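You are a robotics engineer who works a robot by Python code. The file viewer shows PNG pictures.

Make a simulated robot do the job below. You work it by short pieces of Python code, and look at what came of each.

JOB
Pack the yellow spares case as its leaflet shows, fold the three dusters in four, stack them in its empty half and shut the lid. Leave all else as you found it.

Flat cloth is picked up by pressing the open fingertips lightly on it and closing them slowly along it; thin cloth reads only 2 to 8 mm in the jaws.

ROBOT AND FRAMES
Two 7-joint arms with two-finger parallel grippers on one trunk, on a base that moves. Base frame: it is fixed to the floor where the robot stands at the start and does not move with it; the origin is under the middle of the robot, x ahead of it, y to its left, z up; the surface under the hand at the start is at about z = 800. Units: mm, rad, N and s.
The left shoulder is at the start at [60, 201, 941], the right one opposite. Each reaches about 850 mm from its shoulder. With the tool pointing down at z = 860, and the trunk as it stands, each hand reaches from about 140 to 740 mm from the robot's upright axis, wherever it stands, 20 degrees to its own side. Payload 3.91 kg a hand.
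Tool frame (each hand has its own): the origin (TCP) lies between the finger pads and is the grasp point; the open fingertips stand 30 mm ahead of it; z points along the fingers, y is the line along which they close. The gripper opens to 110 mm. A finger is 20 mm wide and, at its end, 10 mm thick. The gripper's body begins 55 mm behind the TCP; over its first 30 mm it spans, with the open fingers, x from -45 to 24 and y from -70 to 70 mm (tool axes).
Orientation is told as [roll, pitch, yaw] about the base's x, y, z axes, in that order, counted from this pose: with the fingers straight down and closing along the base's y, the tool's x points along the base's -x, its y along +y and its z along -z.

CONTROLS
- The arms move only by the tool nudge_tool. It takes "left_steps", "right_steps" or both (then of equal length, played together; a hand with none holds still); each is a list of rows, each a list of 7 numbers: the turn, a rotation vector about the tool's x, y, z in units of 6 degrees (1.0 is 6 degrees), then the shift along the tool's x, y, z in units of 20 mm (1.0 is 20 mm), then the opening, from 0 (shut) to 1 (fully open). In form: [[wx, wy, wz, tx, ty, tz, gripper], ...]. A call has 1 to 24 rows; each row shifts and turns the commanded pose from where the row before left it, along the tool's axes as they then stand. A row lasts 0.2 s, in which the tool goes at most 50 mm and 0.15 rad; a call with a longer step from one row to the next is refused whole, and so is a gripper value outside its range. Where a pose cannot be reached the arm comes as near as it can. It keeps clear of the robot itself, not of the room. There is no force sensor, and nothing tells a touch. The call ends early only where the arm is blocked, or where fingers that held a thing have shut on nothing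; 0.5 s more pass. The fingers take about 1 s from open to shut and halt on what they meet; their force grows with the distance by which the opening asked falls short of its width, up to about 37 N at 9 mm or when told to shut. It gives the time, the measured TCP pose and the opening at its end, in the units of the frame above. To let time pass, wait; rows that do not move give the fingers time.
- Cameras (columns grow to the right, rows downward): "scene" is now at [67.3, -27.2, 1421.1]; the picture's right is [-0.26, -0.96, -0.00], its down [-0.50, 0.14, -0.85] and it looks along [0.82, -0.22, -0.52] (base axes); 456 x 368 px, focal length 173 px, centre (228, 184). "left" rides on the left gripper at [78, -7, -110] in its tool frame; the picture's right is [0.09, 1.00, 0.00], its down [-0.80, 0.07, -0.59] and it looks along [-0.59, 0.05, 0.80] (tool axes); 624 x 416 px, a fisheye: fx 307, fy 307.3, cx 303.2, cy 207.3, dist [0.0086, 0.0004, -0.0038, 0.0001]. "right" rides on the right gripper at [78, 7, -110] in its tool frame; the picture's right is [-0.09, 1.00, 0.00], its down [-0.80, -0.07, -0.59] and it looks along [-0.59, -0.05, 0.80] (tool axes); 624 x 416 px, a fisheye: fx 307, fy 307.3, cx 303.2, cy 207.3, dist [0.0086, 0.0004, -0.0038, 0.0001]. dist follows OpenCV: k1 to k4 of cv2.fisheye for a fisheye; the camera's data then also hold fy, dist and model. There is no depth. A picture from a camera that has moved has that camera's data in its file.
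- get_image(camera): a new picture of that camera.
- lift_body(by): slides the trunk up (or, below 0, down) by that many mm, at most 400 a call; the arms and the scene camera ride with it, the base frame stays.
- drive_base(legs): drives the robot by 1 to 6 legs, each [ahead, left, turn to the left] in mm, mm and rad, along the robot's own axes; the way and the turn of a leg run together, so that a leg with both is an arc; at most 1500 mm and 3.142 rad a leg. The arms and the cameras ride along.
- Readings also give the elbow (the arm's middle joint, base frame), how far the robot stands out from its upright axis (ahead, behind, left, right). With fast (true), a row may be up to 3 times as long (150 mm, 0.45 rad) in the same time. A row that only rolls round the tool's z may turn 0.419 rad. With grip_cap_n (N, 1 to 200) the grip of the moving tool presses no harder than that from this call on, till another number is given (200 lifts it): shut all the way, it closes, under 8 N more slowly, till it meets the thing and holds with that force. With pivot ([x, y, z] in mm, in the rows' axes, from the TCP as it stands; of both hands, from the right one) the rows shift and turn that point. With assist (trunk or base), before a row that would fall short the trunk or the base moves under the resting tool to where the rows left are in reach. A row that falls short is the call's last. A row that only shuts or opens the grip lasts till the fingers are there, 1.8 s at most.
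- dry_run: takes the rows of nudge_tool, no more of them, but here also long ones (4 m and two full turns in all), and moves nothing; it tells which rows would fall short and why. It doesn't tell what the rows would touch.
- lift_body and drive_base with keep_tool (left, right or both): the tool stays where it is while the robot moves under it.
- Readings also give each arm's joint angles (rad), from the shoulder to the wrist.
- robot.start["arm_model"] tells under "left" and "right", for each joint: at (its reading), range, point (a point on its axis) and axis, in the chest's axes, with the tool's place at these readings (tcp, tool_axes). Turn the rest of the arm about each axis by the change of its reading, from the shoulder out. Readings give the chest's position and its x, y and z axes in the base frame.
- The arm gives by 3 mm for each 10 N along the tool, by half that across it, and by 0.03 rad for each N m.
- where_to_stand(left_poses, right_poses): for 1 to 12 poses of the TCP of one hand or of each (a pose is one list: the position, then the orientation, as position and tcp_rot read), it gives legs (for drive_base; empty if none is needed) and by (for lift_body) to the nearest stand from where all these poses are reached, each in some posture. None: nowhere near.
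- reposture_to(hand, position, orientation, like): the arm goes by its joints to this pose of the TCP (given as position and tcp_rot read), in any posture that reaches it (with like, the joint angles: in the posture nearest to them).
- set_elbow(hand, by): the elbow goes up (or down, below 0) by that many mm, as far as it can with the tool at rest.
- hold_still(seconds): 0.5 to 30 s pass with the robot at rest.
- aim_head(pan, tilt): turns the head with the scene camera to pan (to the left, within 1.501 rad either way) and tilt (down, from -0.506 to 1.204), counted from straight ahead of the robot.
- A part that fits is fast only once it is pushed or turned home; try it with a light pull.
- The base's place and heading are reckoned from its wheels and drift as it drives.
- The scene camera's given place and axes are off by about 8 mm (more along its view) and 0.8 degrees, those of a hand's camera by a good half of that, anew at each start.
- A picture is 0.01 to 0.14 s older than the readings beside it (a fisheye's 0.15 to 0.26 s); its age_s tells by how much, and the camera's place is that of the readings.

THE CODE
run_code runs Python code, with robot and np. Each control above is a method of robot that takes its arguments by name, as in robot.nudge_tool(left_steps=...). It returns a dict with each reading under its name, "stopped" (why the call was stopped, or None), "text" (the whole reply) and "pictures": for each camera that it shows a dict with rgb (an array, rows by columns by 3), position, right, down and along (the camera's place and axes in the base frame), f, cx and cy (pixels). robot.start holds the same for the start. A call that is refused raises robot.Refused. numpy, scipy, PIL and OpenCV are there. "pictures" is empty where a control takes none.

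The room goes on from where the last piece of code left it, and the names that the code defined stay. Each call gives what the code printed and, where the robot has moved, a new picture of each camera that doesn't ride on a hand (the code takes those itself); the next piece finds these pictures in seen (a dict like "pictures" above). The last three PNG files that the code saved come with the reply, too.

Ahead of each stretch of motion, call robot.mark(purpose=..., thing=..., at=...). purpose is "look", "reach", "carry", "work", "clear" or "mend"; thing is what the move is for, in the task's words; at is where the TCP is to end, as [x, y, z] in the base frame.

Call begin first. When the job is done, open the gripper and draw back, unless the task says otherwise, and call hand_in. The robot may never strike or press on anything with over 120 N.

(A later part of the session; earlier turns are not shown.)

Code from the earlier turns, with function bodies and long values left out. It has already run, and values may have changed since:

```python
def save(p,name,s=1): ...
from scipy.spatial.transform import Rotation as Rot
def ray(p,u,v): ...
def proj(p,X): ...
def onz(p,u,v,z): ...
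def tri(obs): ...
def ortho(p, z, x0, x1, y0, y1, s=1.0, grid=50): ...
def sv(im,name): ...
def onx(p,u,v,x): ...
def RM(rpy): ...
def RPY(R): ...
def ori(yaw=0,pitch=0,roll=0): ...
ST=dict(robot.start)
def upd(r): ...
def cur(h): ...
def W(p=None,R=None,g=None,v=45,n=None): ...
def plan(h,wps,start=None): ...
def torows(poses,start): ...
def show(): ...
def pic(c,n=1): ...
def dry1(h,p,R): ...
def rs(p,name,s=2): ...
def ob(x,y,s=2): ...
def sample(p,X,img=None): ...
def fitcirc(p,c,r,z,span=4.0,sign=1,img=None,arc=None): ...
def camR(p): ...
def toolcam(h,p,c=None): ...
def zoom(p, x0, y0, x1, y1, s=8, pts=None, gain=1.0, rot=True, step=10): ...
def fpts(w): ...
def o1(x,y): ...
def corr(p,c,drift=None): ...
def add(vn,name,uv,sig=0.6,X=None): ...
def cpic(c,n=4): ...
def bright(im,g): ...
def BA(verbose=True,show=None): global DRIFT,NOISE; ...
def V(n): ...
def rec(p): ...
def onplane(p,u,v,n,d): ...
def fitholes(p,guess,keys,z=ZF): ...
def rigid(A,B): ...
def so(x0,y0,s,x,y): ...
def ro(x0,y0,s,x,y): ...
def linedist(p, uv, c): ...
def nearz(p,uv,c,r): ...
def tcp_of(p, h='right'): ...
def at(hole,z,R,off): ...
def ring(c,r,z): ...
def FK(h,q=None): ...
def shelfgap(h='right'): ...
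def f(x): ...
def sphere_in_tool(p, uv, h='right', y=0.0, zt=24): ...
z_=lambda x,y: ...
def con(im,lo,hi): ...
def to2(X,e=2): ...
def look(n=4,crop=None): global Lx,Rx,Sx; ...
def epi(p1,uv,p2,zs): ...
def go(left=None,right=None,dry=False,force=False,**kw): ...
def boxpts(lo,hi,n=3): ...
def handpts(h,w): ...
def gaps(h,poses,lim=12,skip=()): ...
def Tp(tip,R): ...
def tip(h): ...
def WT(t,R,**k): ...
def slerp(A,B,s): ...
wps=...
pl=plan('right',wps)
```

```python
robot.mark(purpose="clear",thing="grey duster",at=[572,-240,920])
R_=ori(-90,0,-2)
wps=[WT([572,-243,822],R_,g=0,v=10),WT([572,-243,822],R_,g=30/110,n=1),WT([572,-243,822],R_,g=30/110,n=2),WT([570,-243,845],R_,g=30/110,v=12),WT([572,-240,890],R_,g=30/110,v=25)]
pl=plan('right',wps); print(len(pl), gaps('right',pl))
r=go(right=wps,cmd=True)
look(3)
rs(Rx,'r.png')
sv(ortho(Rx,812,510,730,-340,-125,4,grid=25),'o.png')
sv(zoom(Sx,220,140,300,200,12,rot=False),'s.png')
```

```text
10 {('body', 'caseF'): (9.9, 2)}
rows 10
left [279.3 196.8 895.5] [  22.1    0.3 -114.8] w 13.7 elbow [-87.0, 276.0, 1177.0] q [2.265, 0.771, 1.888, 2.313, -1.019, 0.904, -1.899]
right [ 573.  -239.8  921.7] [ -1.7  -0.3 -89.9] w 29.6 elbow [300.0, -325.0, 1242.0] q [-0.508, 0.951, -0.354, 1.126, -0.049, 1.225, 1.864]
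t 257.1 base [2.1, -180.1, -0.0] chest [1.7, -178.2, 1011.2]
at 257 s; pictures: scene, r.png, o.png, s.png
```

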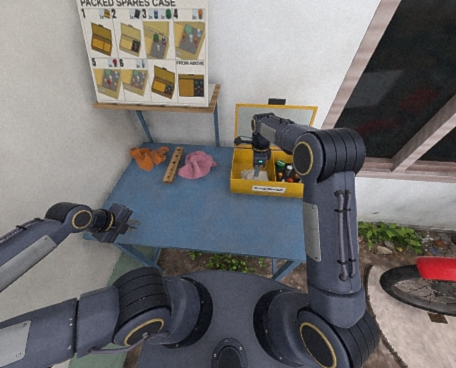

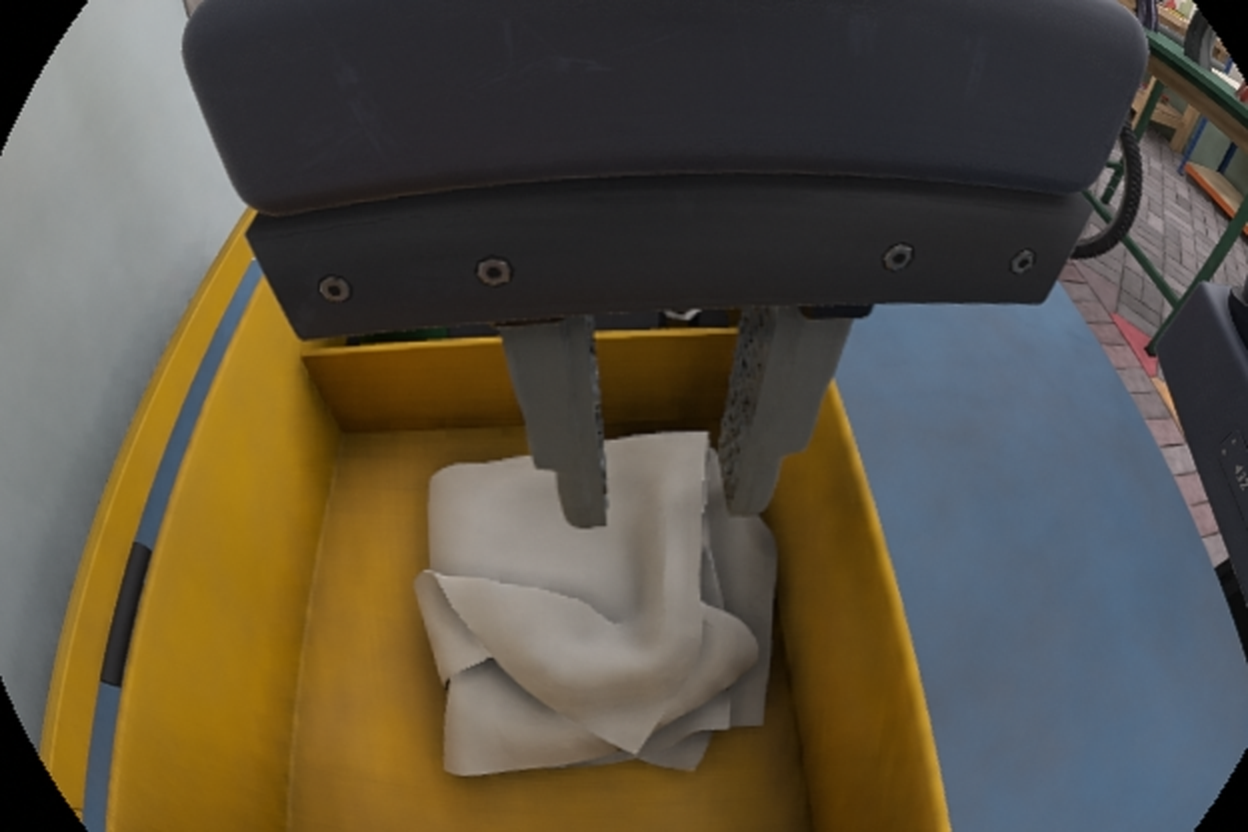

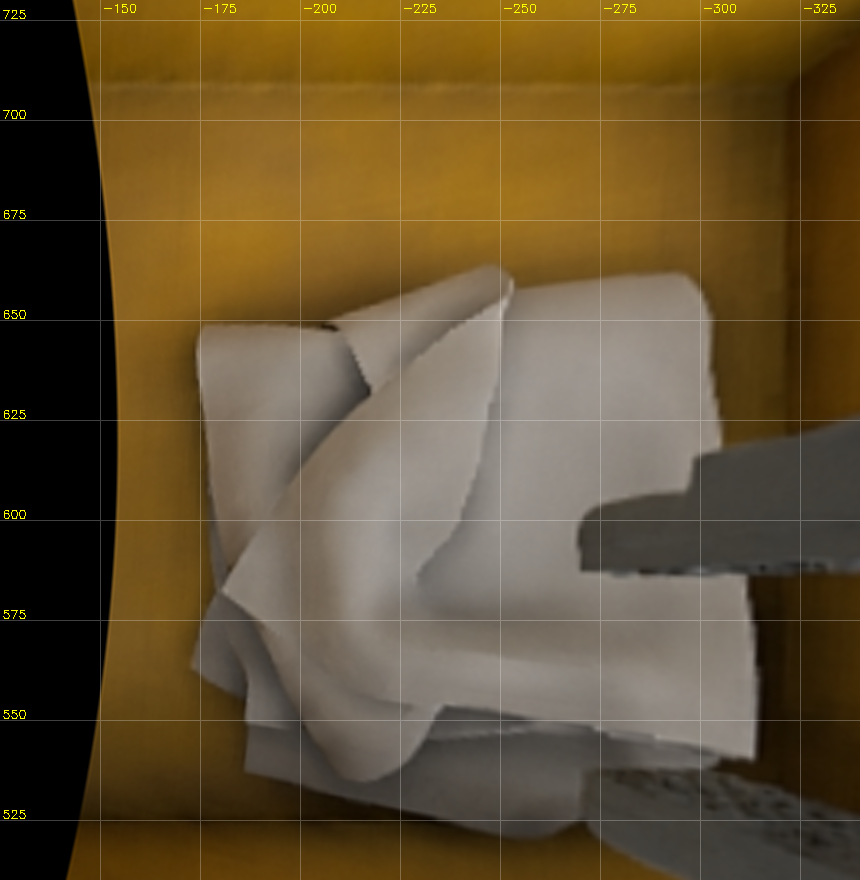

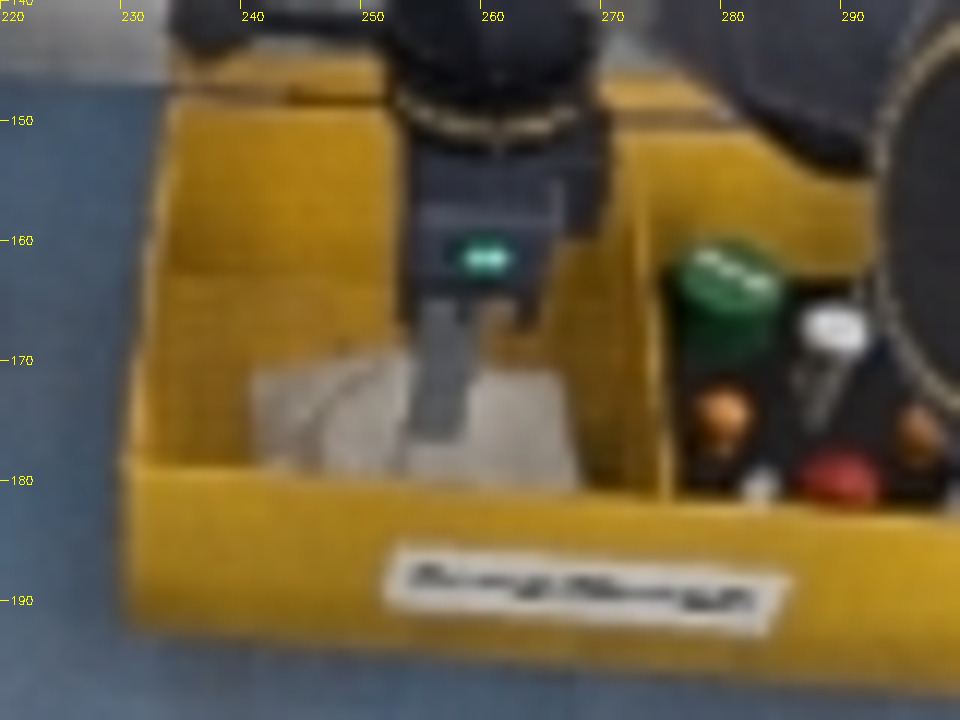

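```python
G1=Rx
robot.mark(purpose="mend",thing="grey duster",at=[582,-196,895])
r=go(right=[WT([582,-196,865],ori(-90,0,0),g=46/110,v=25)])
look(3)
rs(Rx,'r.png')
sv(con(zoom(G1,200,260,400,400,6),60,200),'z1.png')
sv(con(zoom(Rx,170,190,410,360,5),60,200),'z2.png')
```

```text
rows 3
left [279.2 196.9 895.5] [  22.2    0.3 -114.8] w 13.7 elbow [-87.0, 276.0, 1177.0] q [2.267, 0.771, 1.89, 2.313, -1.019, 0.904, -1.899]
right [ 581.9 -195.7  895.5] [ -0.4   0.  -89.9] w 46.4 elbow [311.0, -298.0, 1220.0] q [-0.541, 1.054, -0.342, 1.056, -0.031, 1.185, 1.925]
t 258.0 base [2.1, -180.1, -0.0] chest [1.7, -178.0, 1011.2]
at 258 s; pictures: scene, r.png, z1.png, z2.png
```

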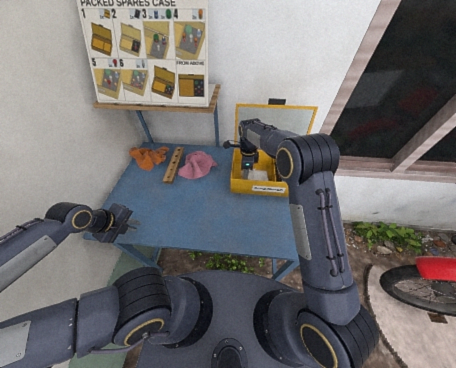

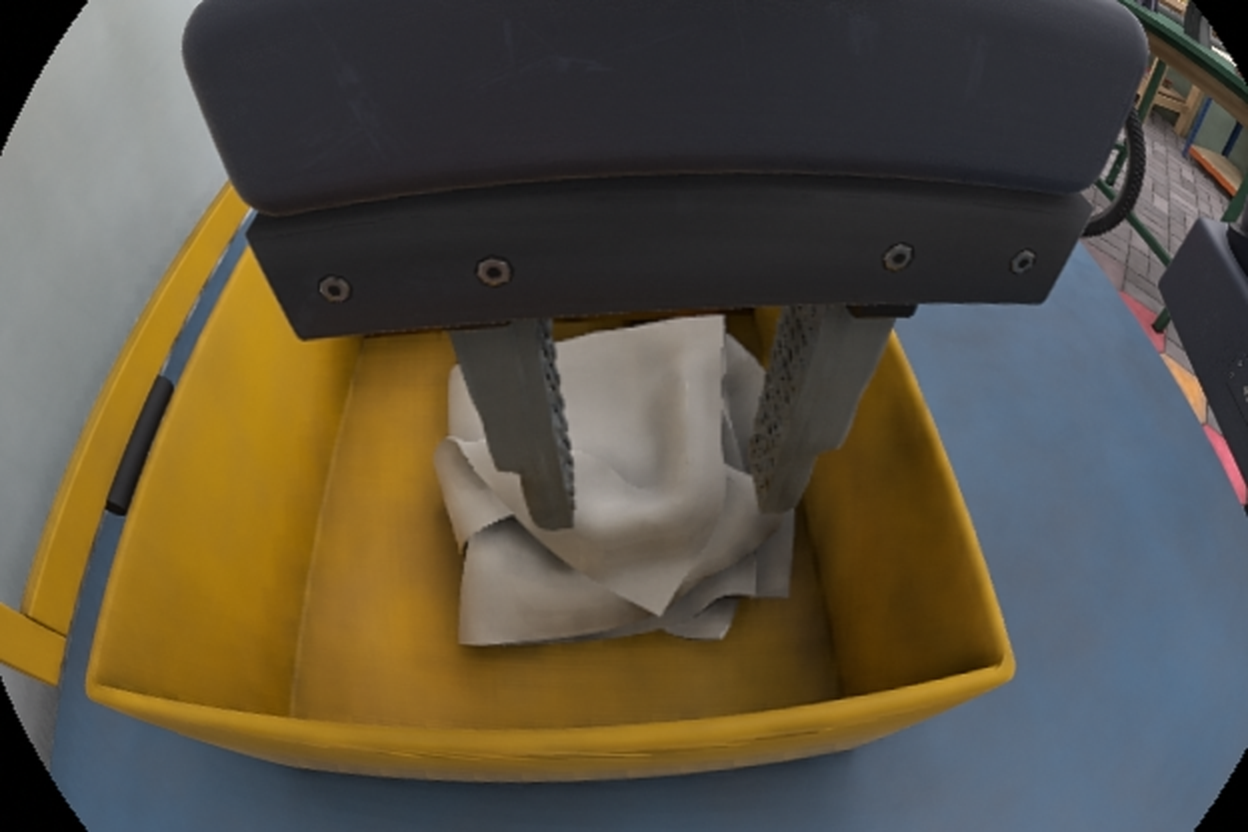

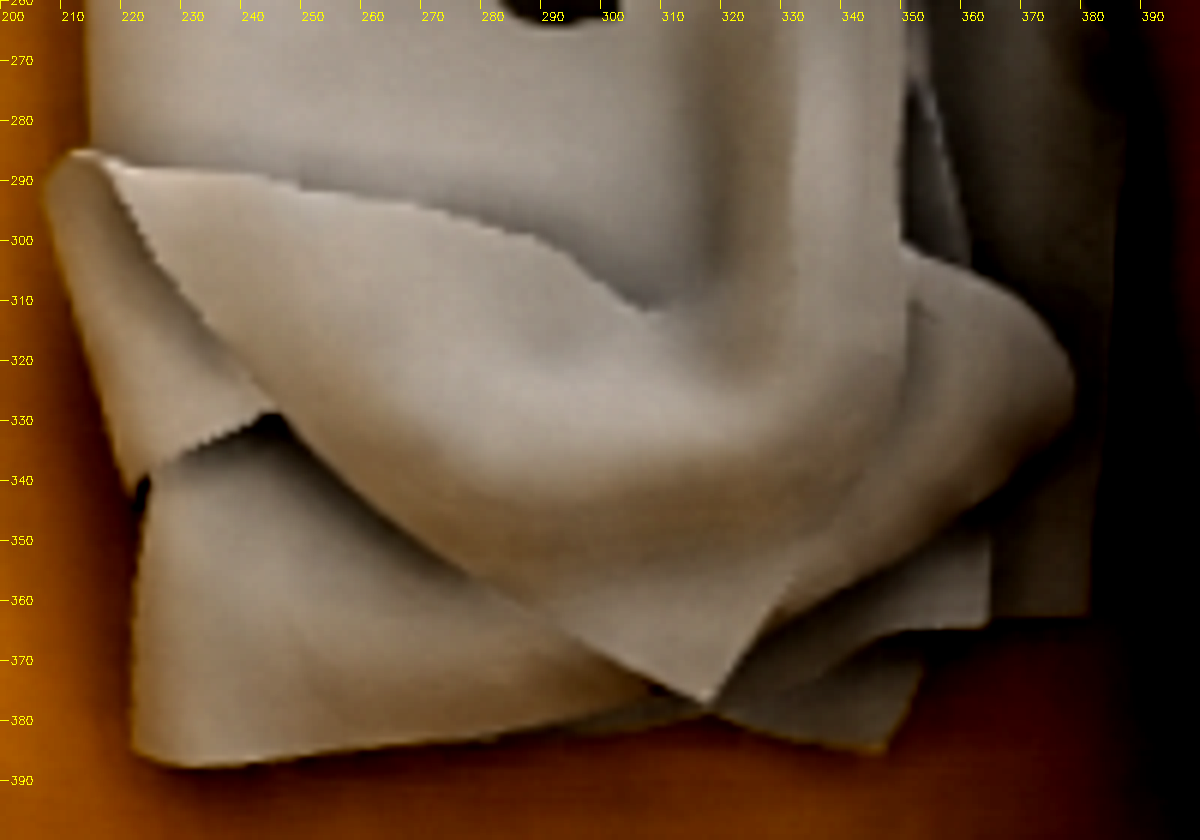

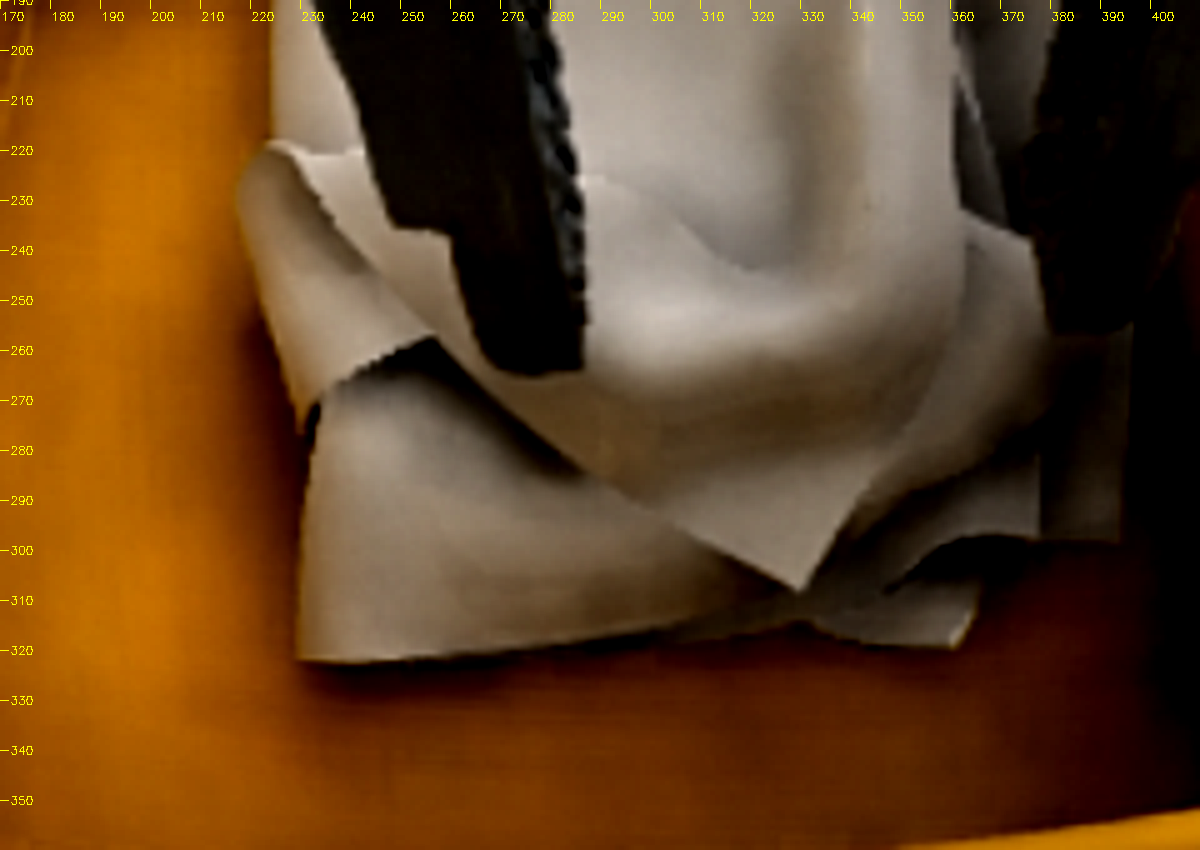

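```python
G2=Rx
for nm,a,b in [('C',(318,377.5),(330,308.3)),('shoulder',(214,285),(226,218.5)),('D',(365,364.5),(377.5,297.5)),('A',(347.5,385),(361,319.5)),('under',(381.5,362.5),(394,298.5)),('foldcorner',(224,386),(229.5,321.5)),('crook',(308,312),(320,243.5)),('junction',(350,300),(361.5,231)),('edge',(224,339),(233,270))]:
    X=tri([(G1,*o1(*a)),(G2,*o1(*b))]); print(nm,X)
```

```text
C (array([ 582.1, -181.1,  801.5]), [0.1, 0.1])
shoulder (array([ 656.5, -251. ,  817.1]), [0.5, 0.5])
D (array([ 546. , -188.6,  793.2]), [0.2, 0.2])
A (array([ 560.1, -174.3,  789.2]), [0.1, 0.1])
under (array([ 530.6, -189.8,  782.7]), [0.3, 0.3])
foldcorner (array([ 652.6, -176.3,  796.1]), [0.9, 0.9])
crook (array([ 585.5, -231. ,  805.5]), [0.4, 0.4])
junction (array([ 553.4, -237. ,  809.7]), [0.3, 0.3])
edge (array([ 648.7, -210.2,  810.5]), [0.2, 0.2])
at 258 s; pictures: none, as the robot has not moved
```

```python
R_=ori(-90,0,0)
t0=np.array([586,-196,816.5])
wps=[WT(t0+[0,0,10],R_,g=40/110,v=20),WT(t0,R_,g=40/110,v=5)]+[WT(t0,R_,g=w/110,n=1) for w in (32,24,16)]+[WT(t0,R_,g=0,n=3)]
pl=plan('right',wps); print(len(pl), gaps('right',pl))
r=go(right=wps,cmd=True)
look(2); rs(Rx,'r0.png')
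robot.mark(purpose="mend",thing="grey duster",at=[560,-175,880])
wps=[WT([578,-188,838],R_,g=0,v=13),WT([560,-176,850],R_,g=0,v=13)]
r=go(right=wps,cmd=True)
look(3); rs(Rx,'r.png')
```

```text
10 {('body', 'caseF'): (3.2, 3)}
rows 10
left [279.2 196.8 895.6] [  22.2    0.3 -114.8] w 13.7 elbow [-87.0, 276.0, 1177.0] q [2.267, 0.771, 1.888, 2.313, -1.019, 0.904, -1.899]
right [ 585.8 -196.2  846.7] [  0.    0.2 -89.9] w 0.0 elbow [326.0, -293.0, 1199.0] q [-0.511, 1.126, -0.339, 1.079, -0.023, 1.079, 1.918]
t 261.8 base [2.1, -180.1, -0.0] chest [1.7, -178.1, 1011.2]
rows 4
left [279.1 196.9 895.5] [  22.2    0.3 -114.8] w 13.7 elbow [-87.0, 276.0, 1177.0] q [2.265, 0.771, 1.888, 2.313, -1.019, 0.904, -1.899]
right [ 560.  -176.4  880.2] [  0.1   0.2 -89.9] w 0.0 elbow [302.0, -287.0, 1227.0] q [-0.593, 1.045, -0.346, 1.159, -0.024, 1.098, 1.969]
t 263.0 base [2.1, -180.1, -0.0] chest [1.5, -178.0, 1011.2]
at 263 s; pictures: scene, r0.png, r.png
```

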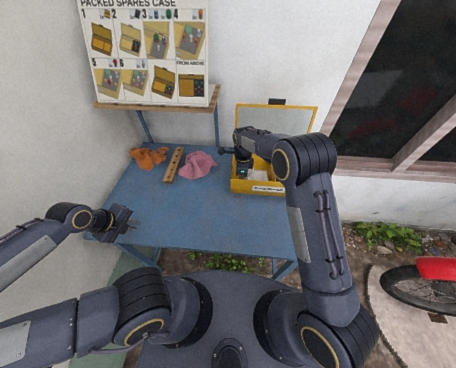

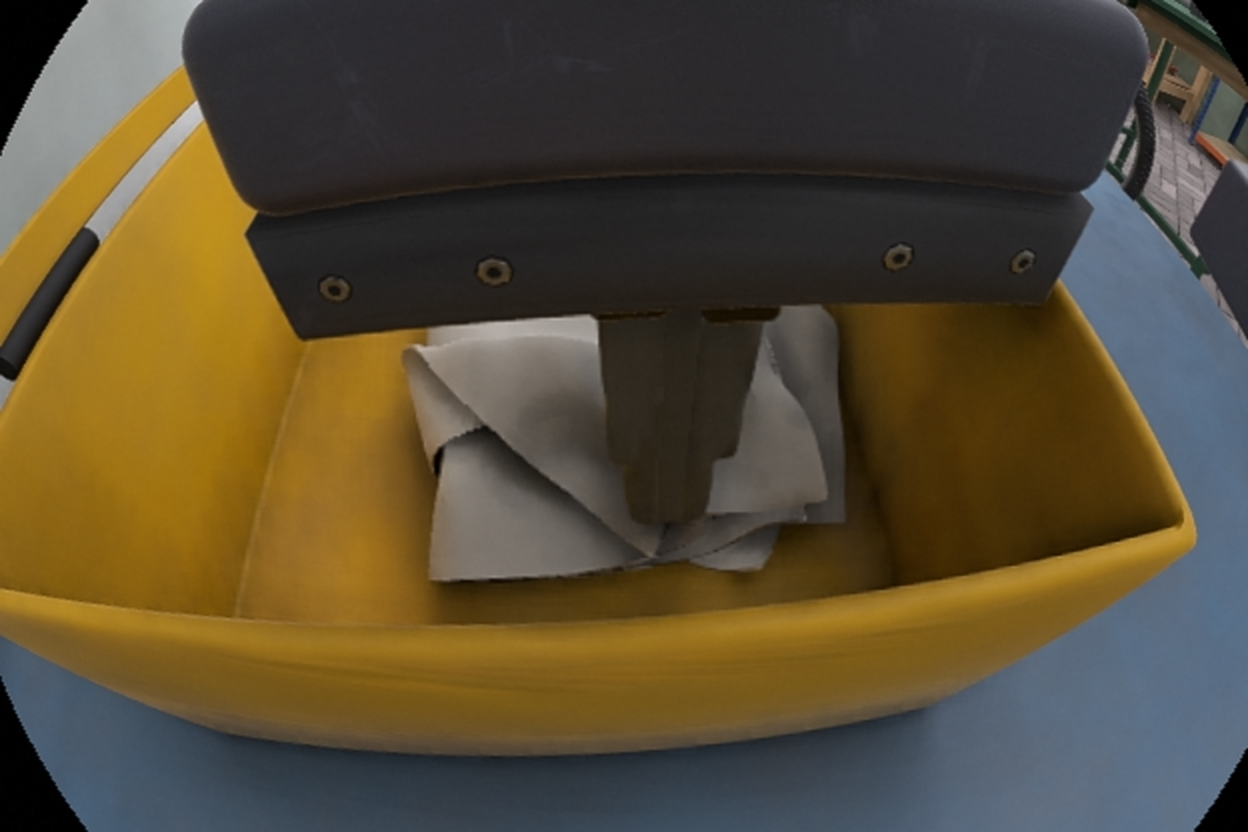

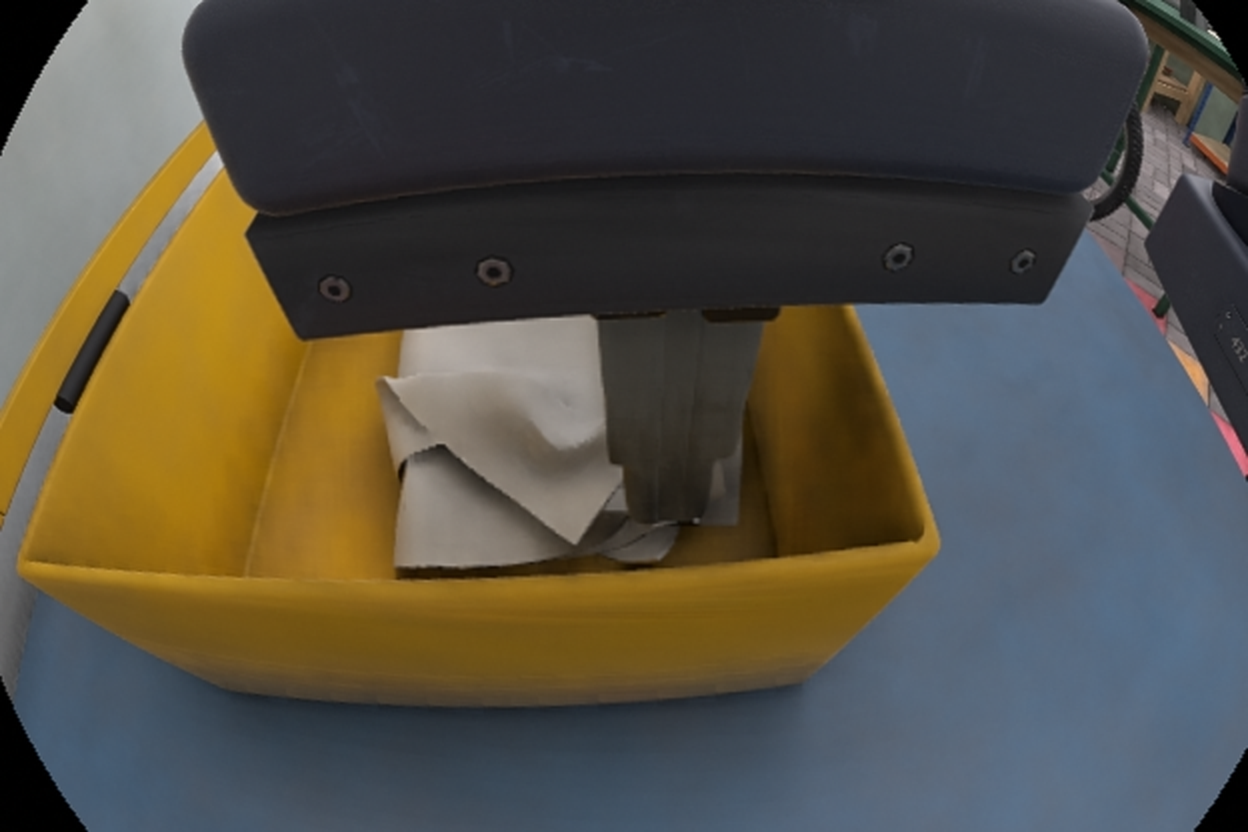

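```python
sv(ortho(Rx,810,510,730,-340,-125,4,grid=25),'o.png')
robot.mark(purpose="mend",thing="grey duster",at=[591,-207,839])
R_=ori(-90,0,-6)
t0=np.array([589,-207,808.5])
wps=[WT(t0+[0,0,14],R_,g=28/110,v=20),WT(t0+[0,0,4],R_,g=28/110,v=10),WT(t0,R_,g=28/110,v=4)]
pl=plan('right',wps); print(len(pl), gaps('right',pl))
r=go(right=wps,cmd=True); print(np.round(tip('right'),1))
look(2); rs(Rx,'r0.png')
```

```text
5 {('body', 'caseF'): (5.4, 4)}
rows 5
left [278.9 196.8 895.6] [  22.2    0.3 -114.8] w 13.7 elbow [-87.0, 276.0, 1177.0] q [2.265, 0.771, 1.888, 2.314, -1.021, 0.902, -1.899]
right [ 592.5 -206.5  840.6] [ -6.3   0.  -89.9] w 27.7 elbow [344.0, -297.0, 1173.0] q [-0.447, 1.201, -0.323, 0.923, 0.002, 1.25, 1.874]
t 264.4 base [2.1, -180.1, -0.0] chest [1.4, -178.1, 1011.3]
[ 589.2 -206.5  810.8]
at 264 s; pictures: scene, o.png, r0.png
```

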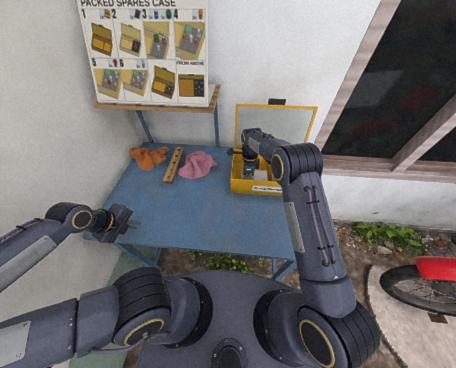

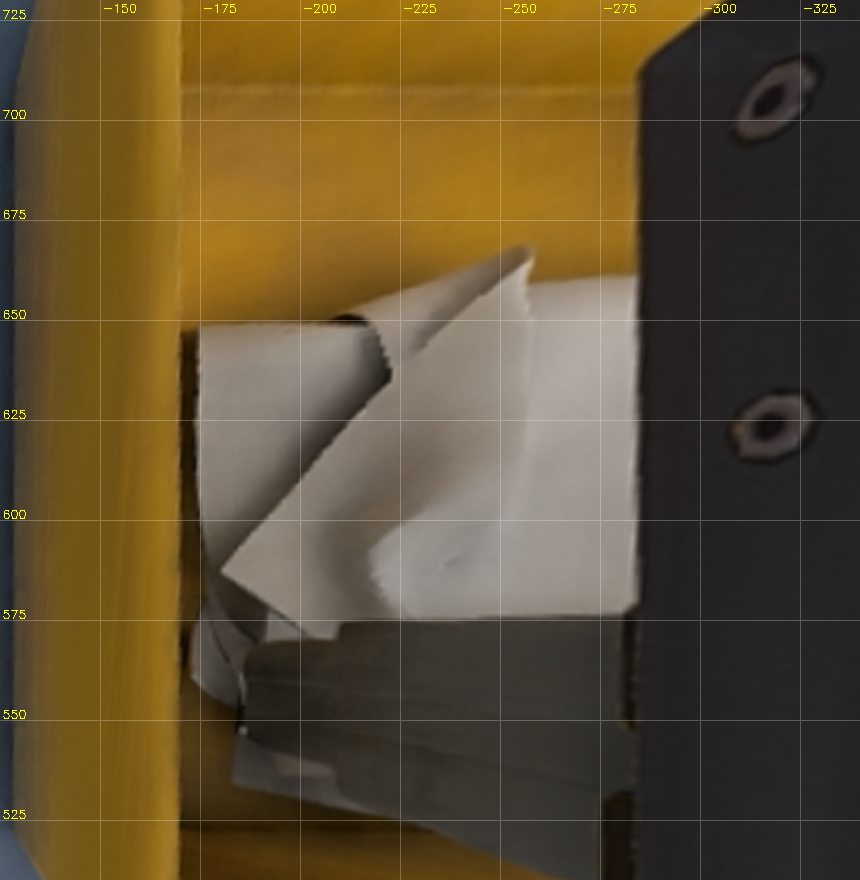

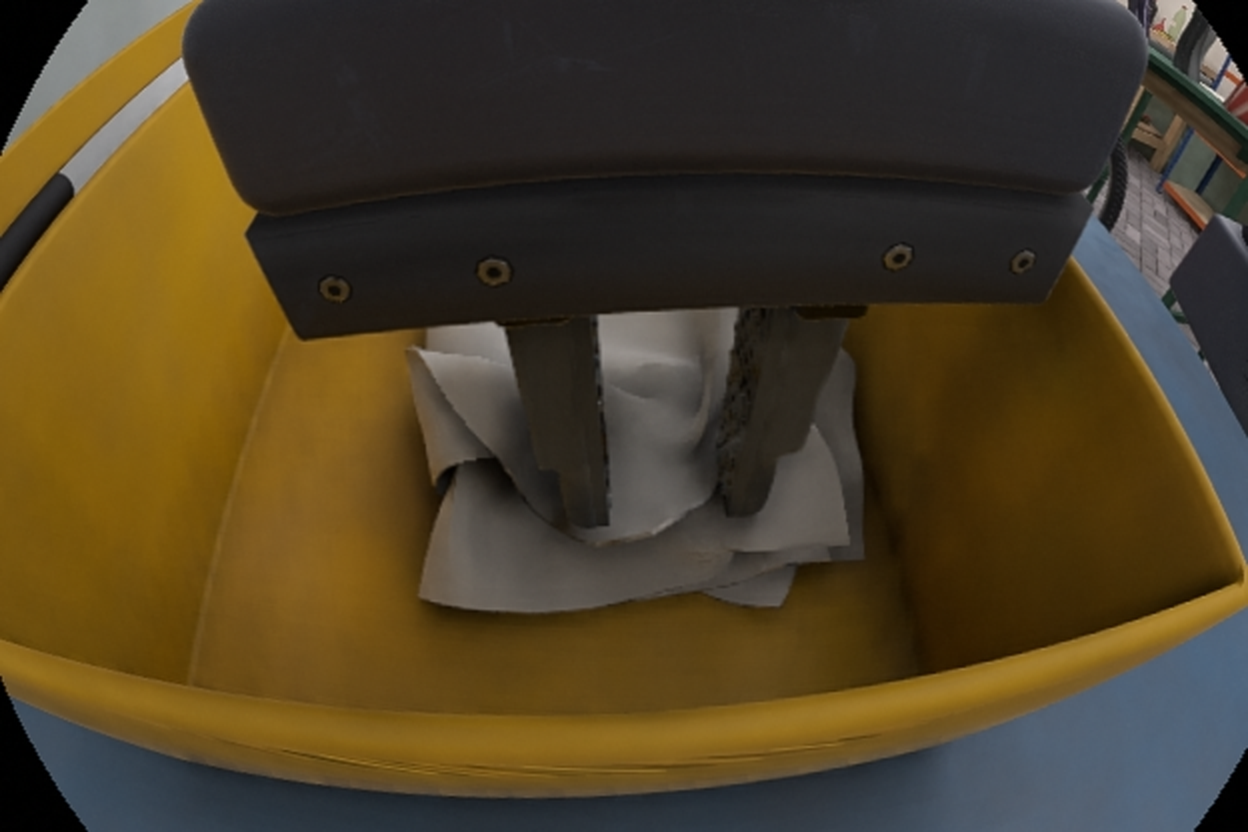

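```python
wps=[WT(t0+[3,0,1.5],R_,g=22/110,n=1),WT(t0+[6,0,1.5],R_,g=16/110,n=1),WT(t0+[10,0,1.5],R_,g=0,n=1),WT(t0+[10,0,1.5],R_,g=0,n=2)]
r=go(right=wps,cmd=True)
look(2); rs(Rx,'r0.png')
if ST['right_width']>0.5:
    robot.mark(purpose="mend",thing="grey duster",at=[592,-198,880])
    r=go(right=[WT([592,-198,850],ori(-90,0,-4),g=0,v=15)],cmd=True)
    look(3); rs(Rx,'r.png')
```

```text
rows 5
left [279.2 196.8 895.6] [  22.2    0.3 -114.8] w 13.7 elbow [-88.0, 276.0, 1177.0] q [2.267, 0.771, 1.89, 2.313, -1.019, 0.904, -1.899]
right [ 601.9 -207.4  840. ] [ -6.1  -0.1 -90. ] w 1.9 elbow [348.0, -297.0, 1165.0] q [-0.435, 1.227, -0.325, 0.864, 0.002, 1.278, 1.871]
t 265.9 base [2.1, -180.1, -0.0] chest [1.8, -178.1, 1011.2]
rows 3
left [279.1 196.8 895.5] [  22.2    0.3 -114.8] w 13.7 elbow [-87.0, 276.0, 1177.0] q [2.267, 0.771, 1.89, 2.313, -1.019, 0.904, -1.899]
right [ 593.3 -198.1  880.6] [ -4.    0.1 -90. ] w 1.9 elbow [330.0, -296.0, 1195.0] q [-0.492, 1.136, -0.333, 0.929, -0.003, 1.279, 1.897]
t 267.0 base [2.1, -180.1, -0.0] chest [1.7, -178.1, 1011.2]
at 267 s; pictures: scene, r0.png, r.png
```

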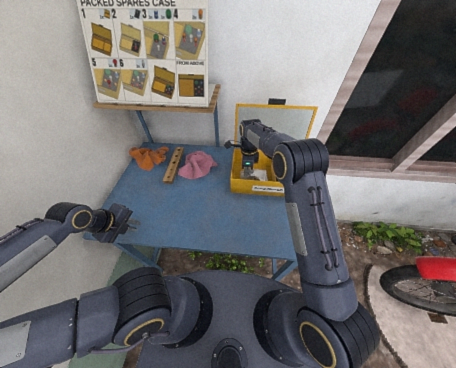

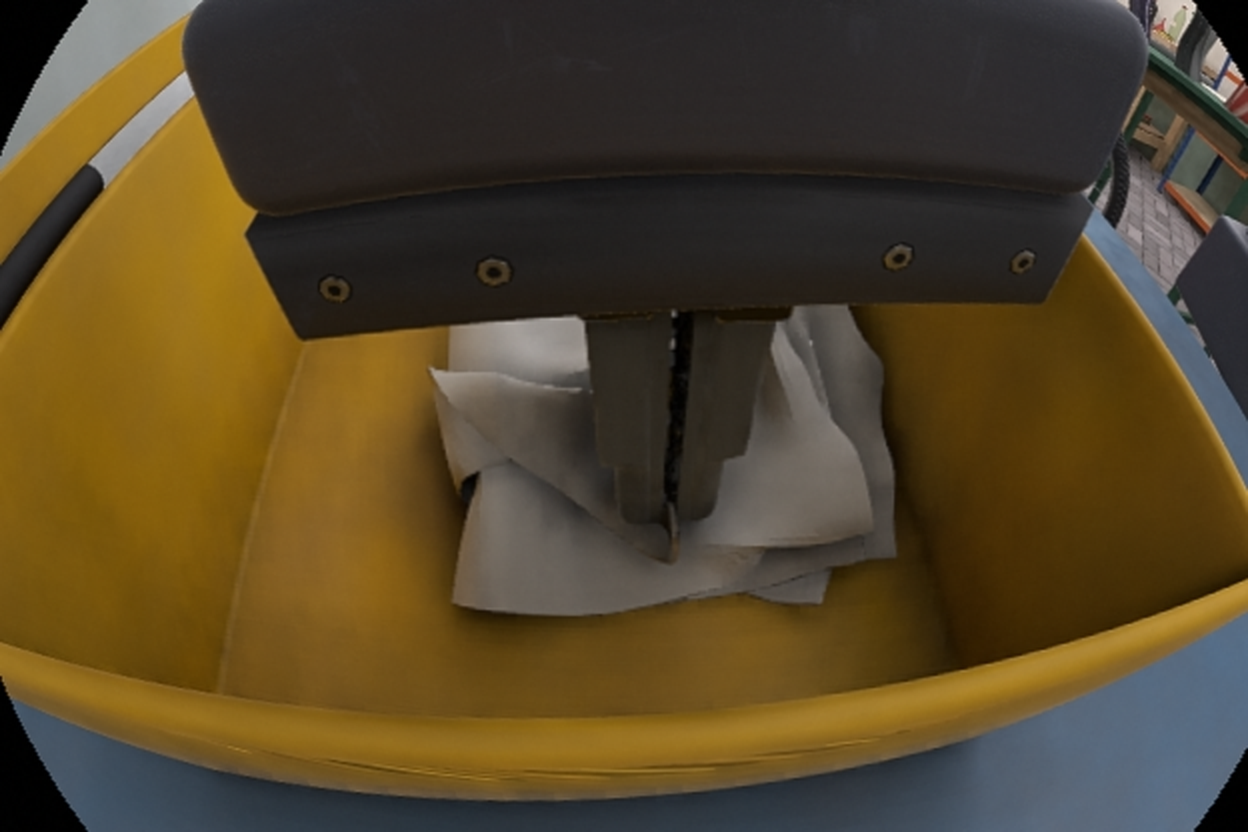

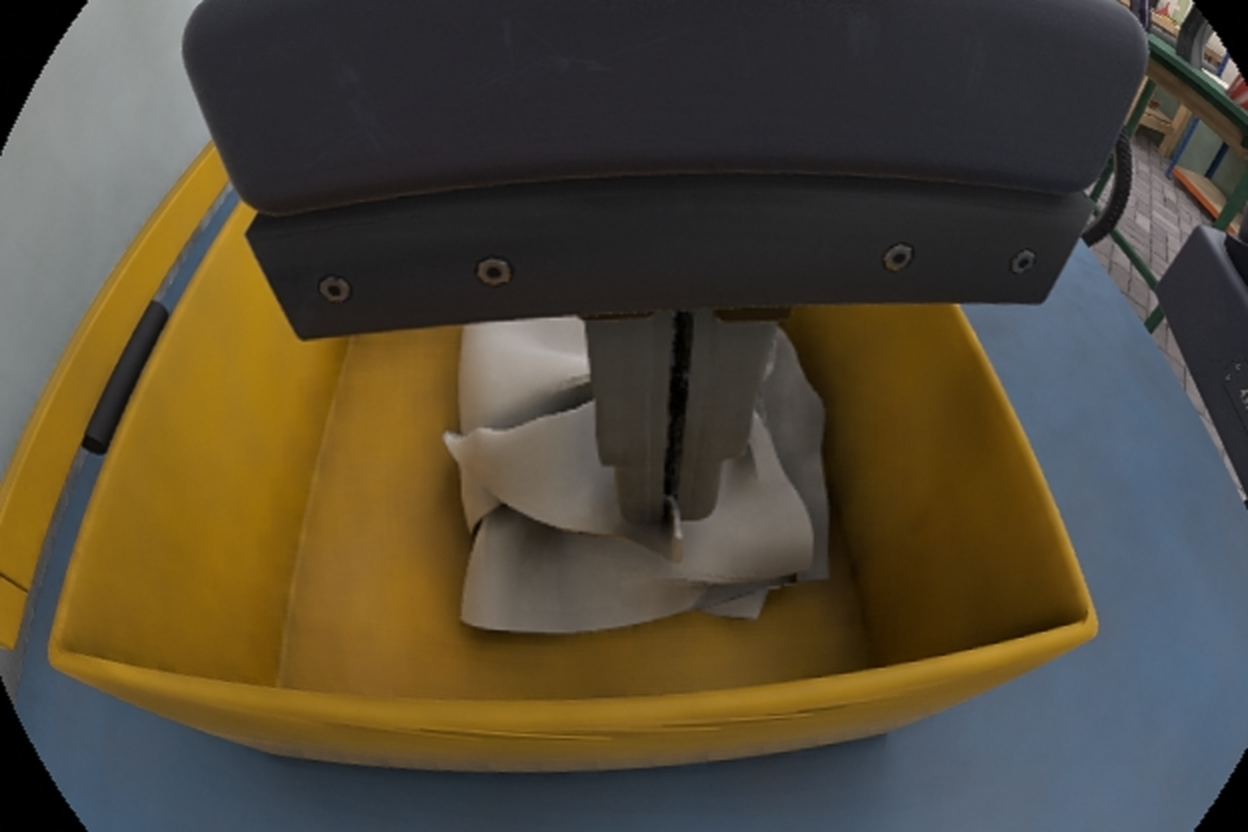

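```python
robot.mark(purpose="mend",thing="grey duster",at=[548,-188,878])
wps=[WT([565,-190,858],ori(-90,0,-6),g=0,v=15),WT([542,-188,848],ori(-90,0,-10),g=0,v=12)]
pl=plan('right',wps); print(len(pl), gaps('right',pl))
r=go(right=wps,cmd=True)
look(3); rs(Rx,'r.png')
sv(ortho(Rx,810,510,730,-340,-125,4,grid=25),'o.png')
sv(zoom(Sx,220,140,300,200,12,rot=False),'s.png')
```

```text
4 {('finger', 'caseF'): (9.2, 3)}
rows 4
left [279.2 196.8 895.6] [  22.1    0.3 -114.8] w 13.7 elbow [-87.0, 276.0, 1177.0] q [2.267, 0.771, 1.888, 2.313, -1.019, 0.904, -1.899]
right [ 546.6 -188.4  877.5] [-10.1   0.  -90.1] w 1.9 elbow [318.0, -294.0, 1211.0] q [-0.531, 1.089, -0.318, 1.063, 0.019, 1.302, 1.925]
t 268.3 base [2.1, -180.1, -0.0] chest [1.7, -178.1, 1011.2]
at 268 s; pictures: scene, r.png, o.png, s.png
```

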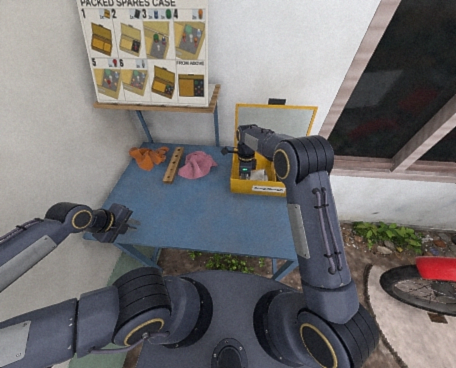

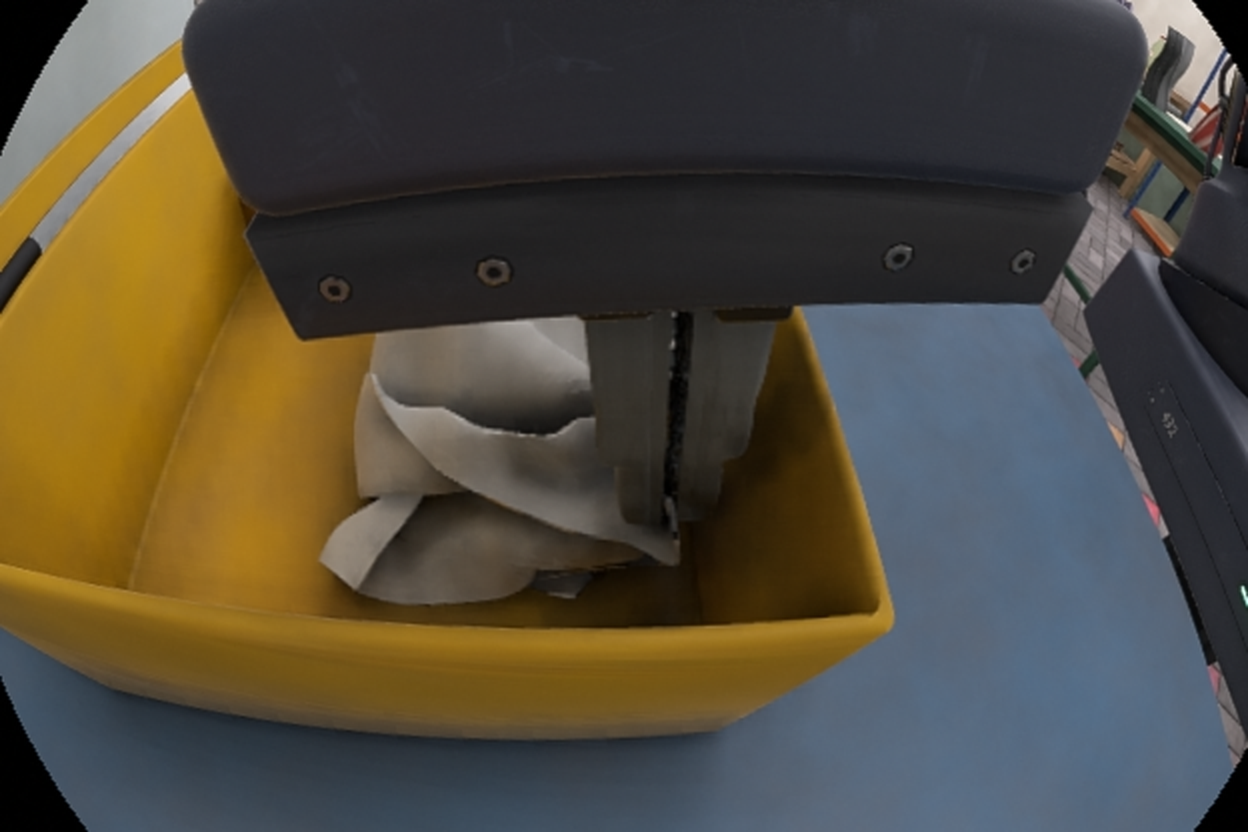

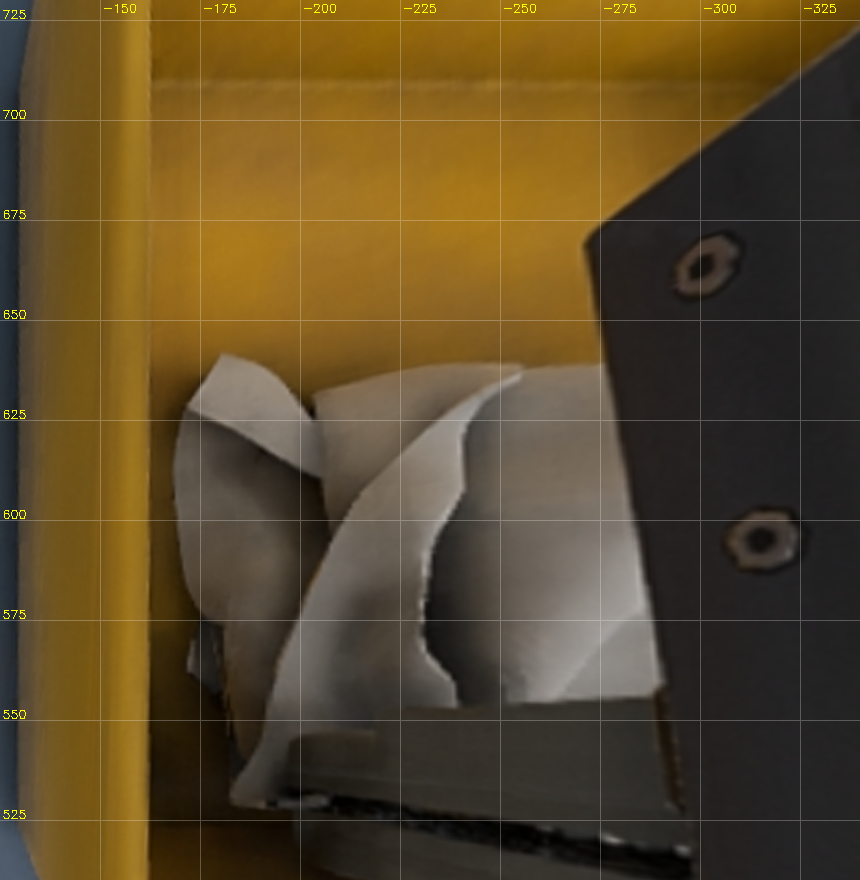

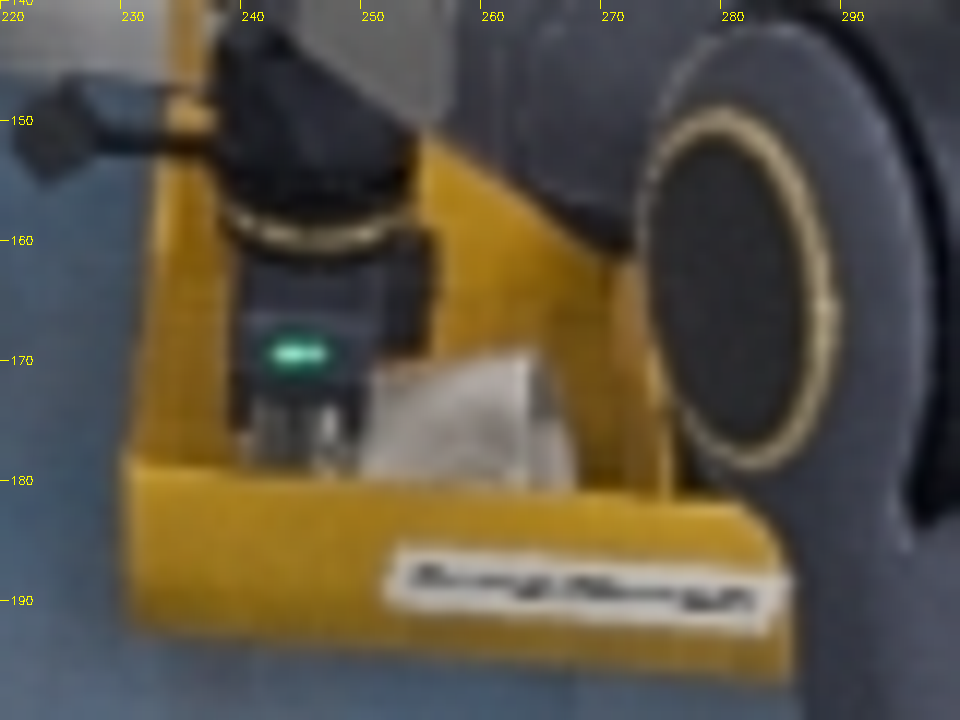

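```python
def orit(yaw,az,tilt):
    a=np.radians(az); axis=np.array([np.sin(a),-np.cos(a),0.])
    return Rot.from_rotvec(axis*np.radians(tilt)).as_matrix()@ori(yaw,0,0)
print(np.round(orit(90,90,30)-ori(90,-30,0),3).max(), np.round(orit(-90,0,16)-ori(-90,0,16),3).max())
robot.mark(purpose="mend",thing="grey duster",at=[405,-100,1205])
wr=[WT([555,-200,905],orit(-80,0,0),g=0,n=2),WT([560,-205,1010],orit(-48,10,12),g=0,n=5),WT([530,-190,1125],orit(-8,25,24),g=0,n=6),WT([465,-135,1200],orit(40,50,30),g=0,n=7),WT([410,-88,1195],orit(80,80,30),g=0,n=6),WT([405,-85,1178],orit(90,90,30),g=0,n=2)]
wl=[W(cur('left')[0],cur('left')[1],n=12),WT([400,135,1010],ori(-90,-45,0),g=50/110,n=16)]
pl=plan('right',wr); print(len(pl), gaps('right',pl), gaps('left',plan('left',wl)))
try:
    r=go(left=wl,right=wr)
except Exception as e: print('ERR',e)
look(3); rs(Rx,'r.png'); rs(Lx,'l.png')
sv(zoom(Sx,130,110,300,260,6,rot=False),'s.png')
```

```text
-0.0 0.0
28 {} {}
rows 28
left [ 399.8  156.2 1030.1] [ -0.6 -45.2 -90. ] w 50.5 elbow [89.0, 318.0, 1172.0] q [1.459, 0.726, 1.52, 1.534, -0.288, 1.55, -1.524]
right [ 405.5  -99.8 1204.6] [  0.1 -30.   89.9] w 1.9 elbow [189.0, -422.0, 1321.0] q [-0.483, 0.452, 0.361, 1.197, -0.033, 1.393, -0.771]
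t 275.6 base [2.1, -180.1, -0.0] chest [1.8, -178.2, 1011.2]
at 276 s; pictures: scene, r.png, l.png, s.png
```

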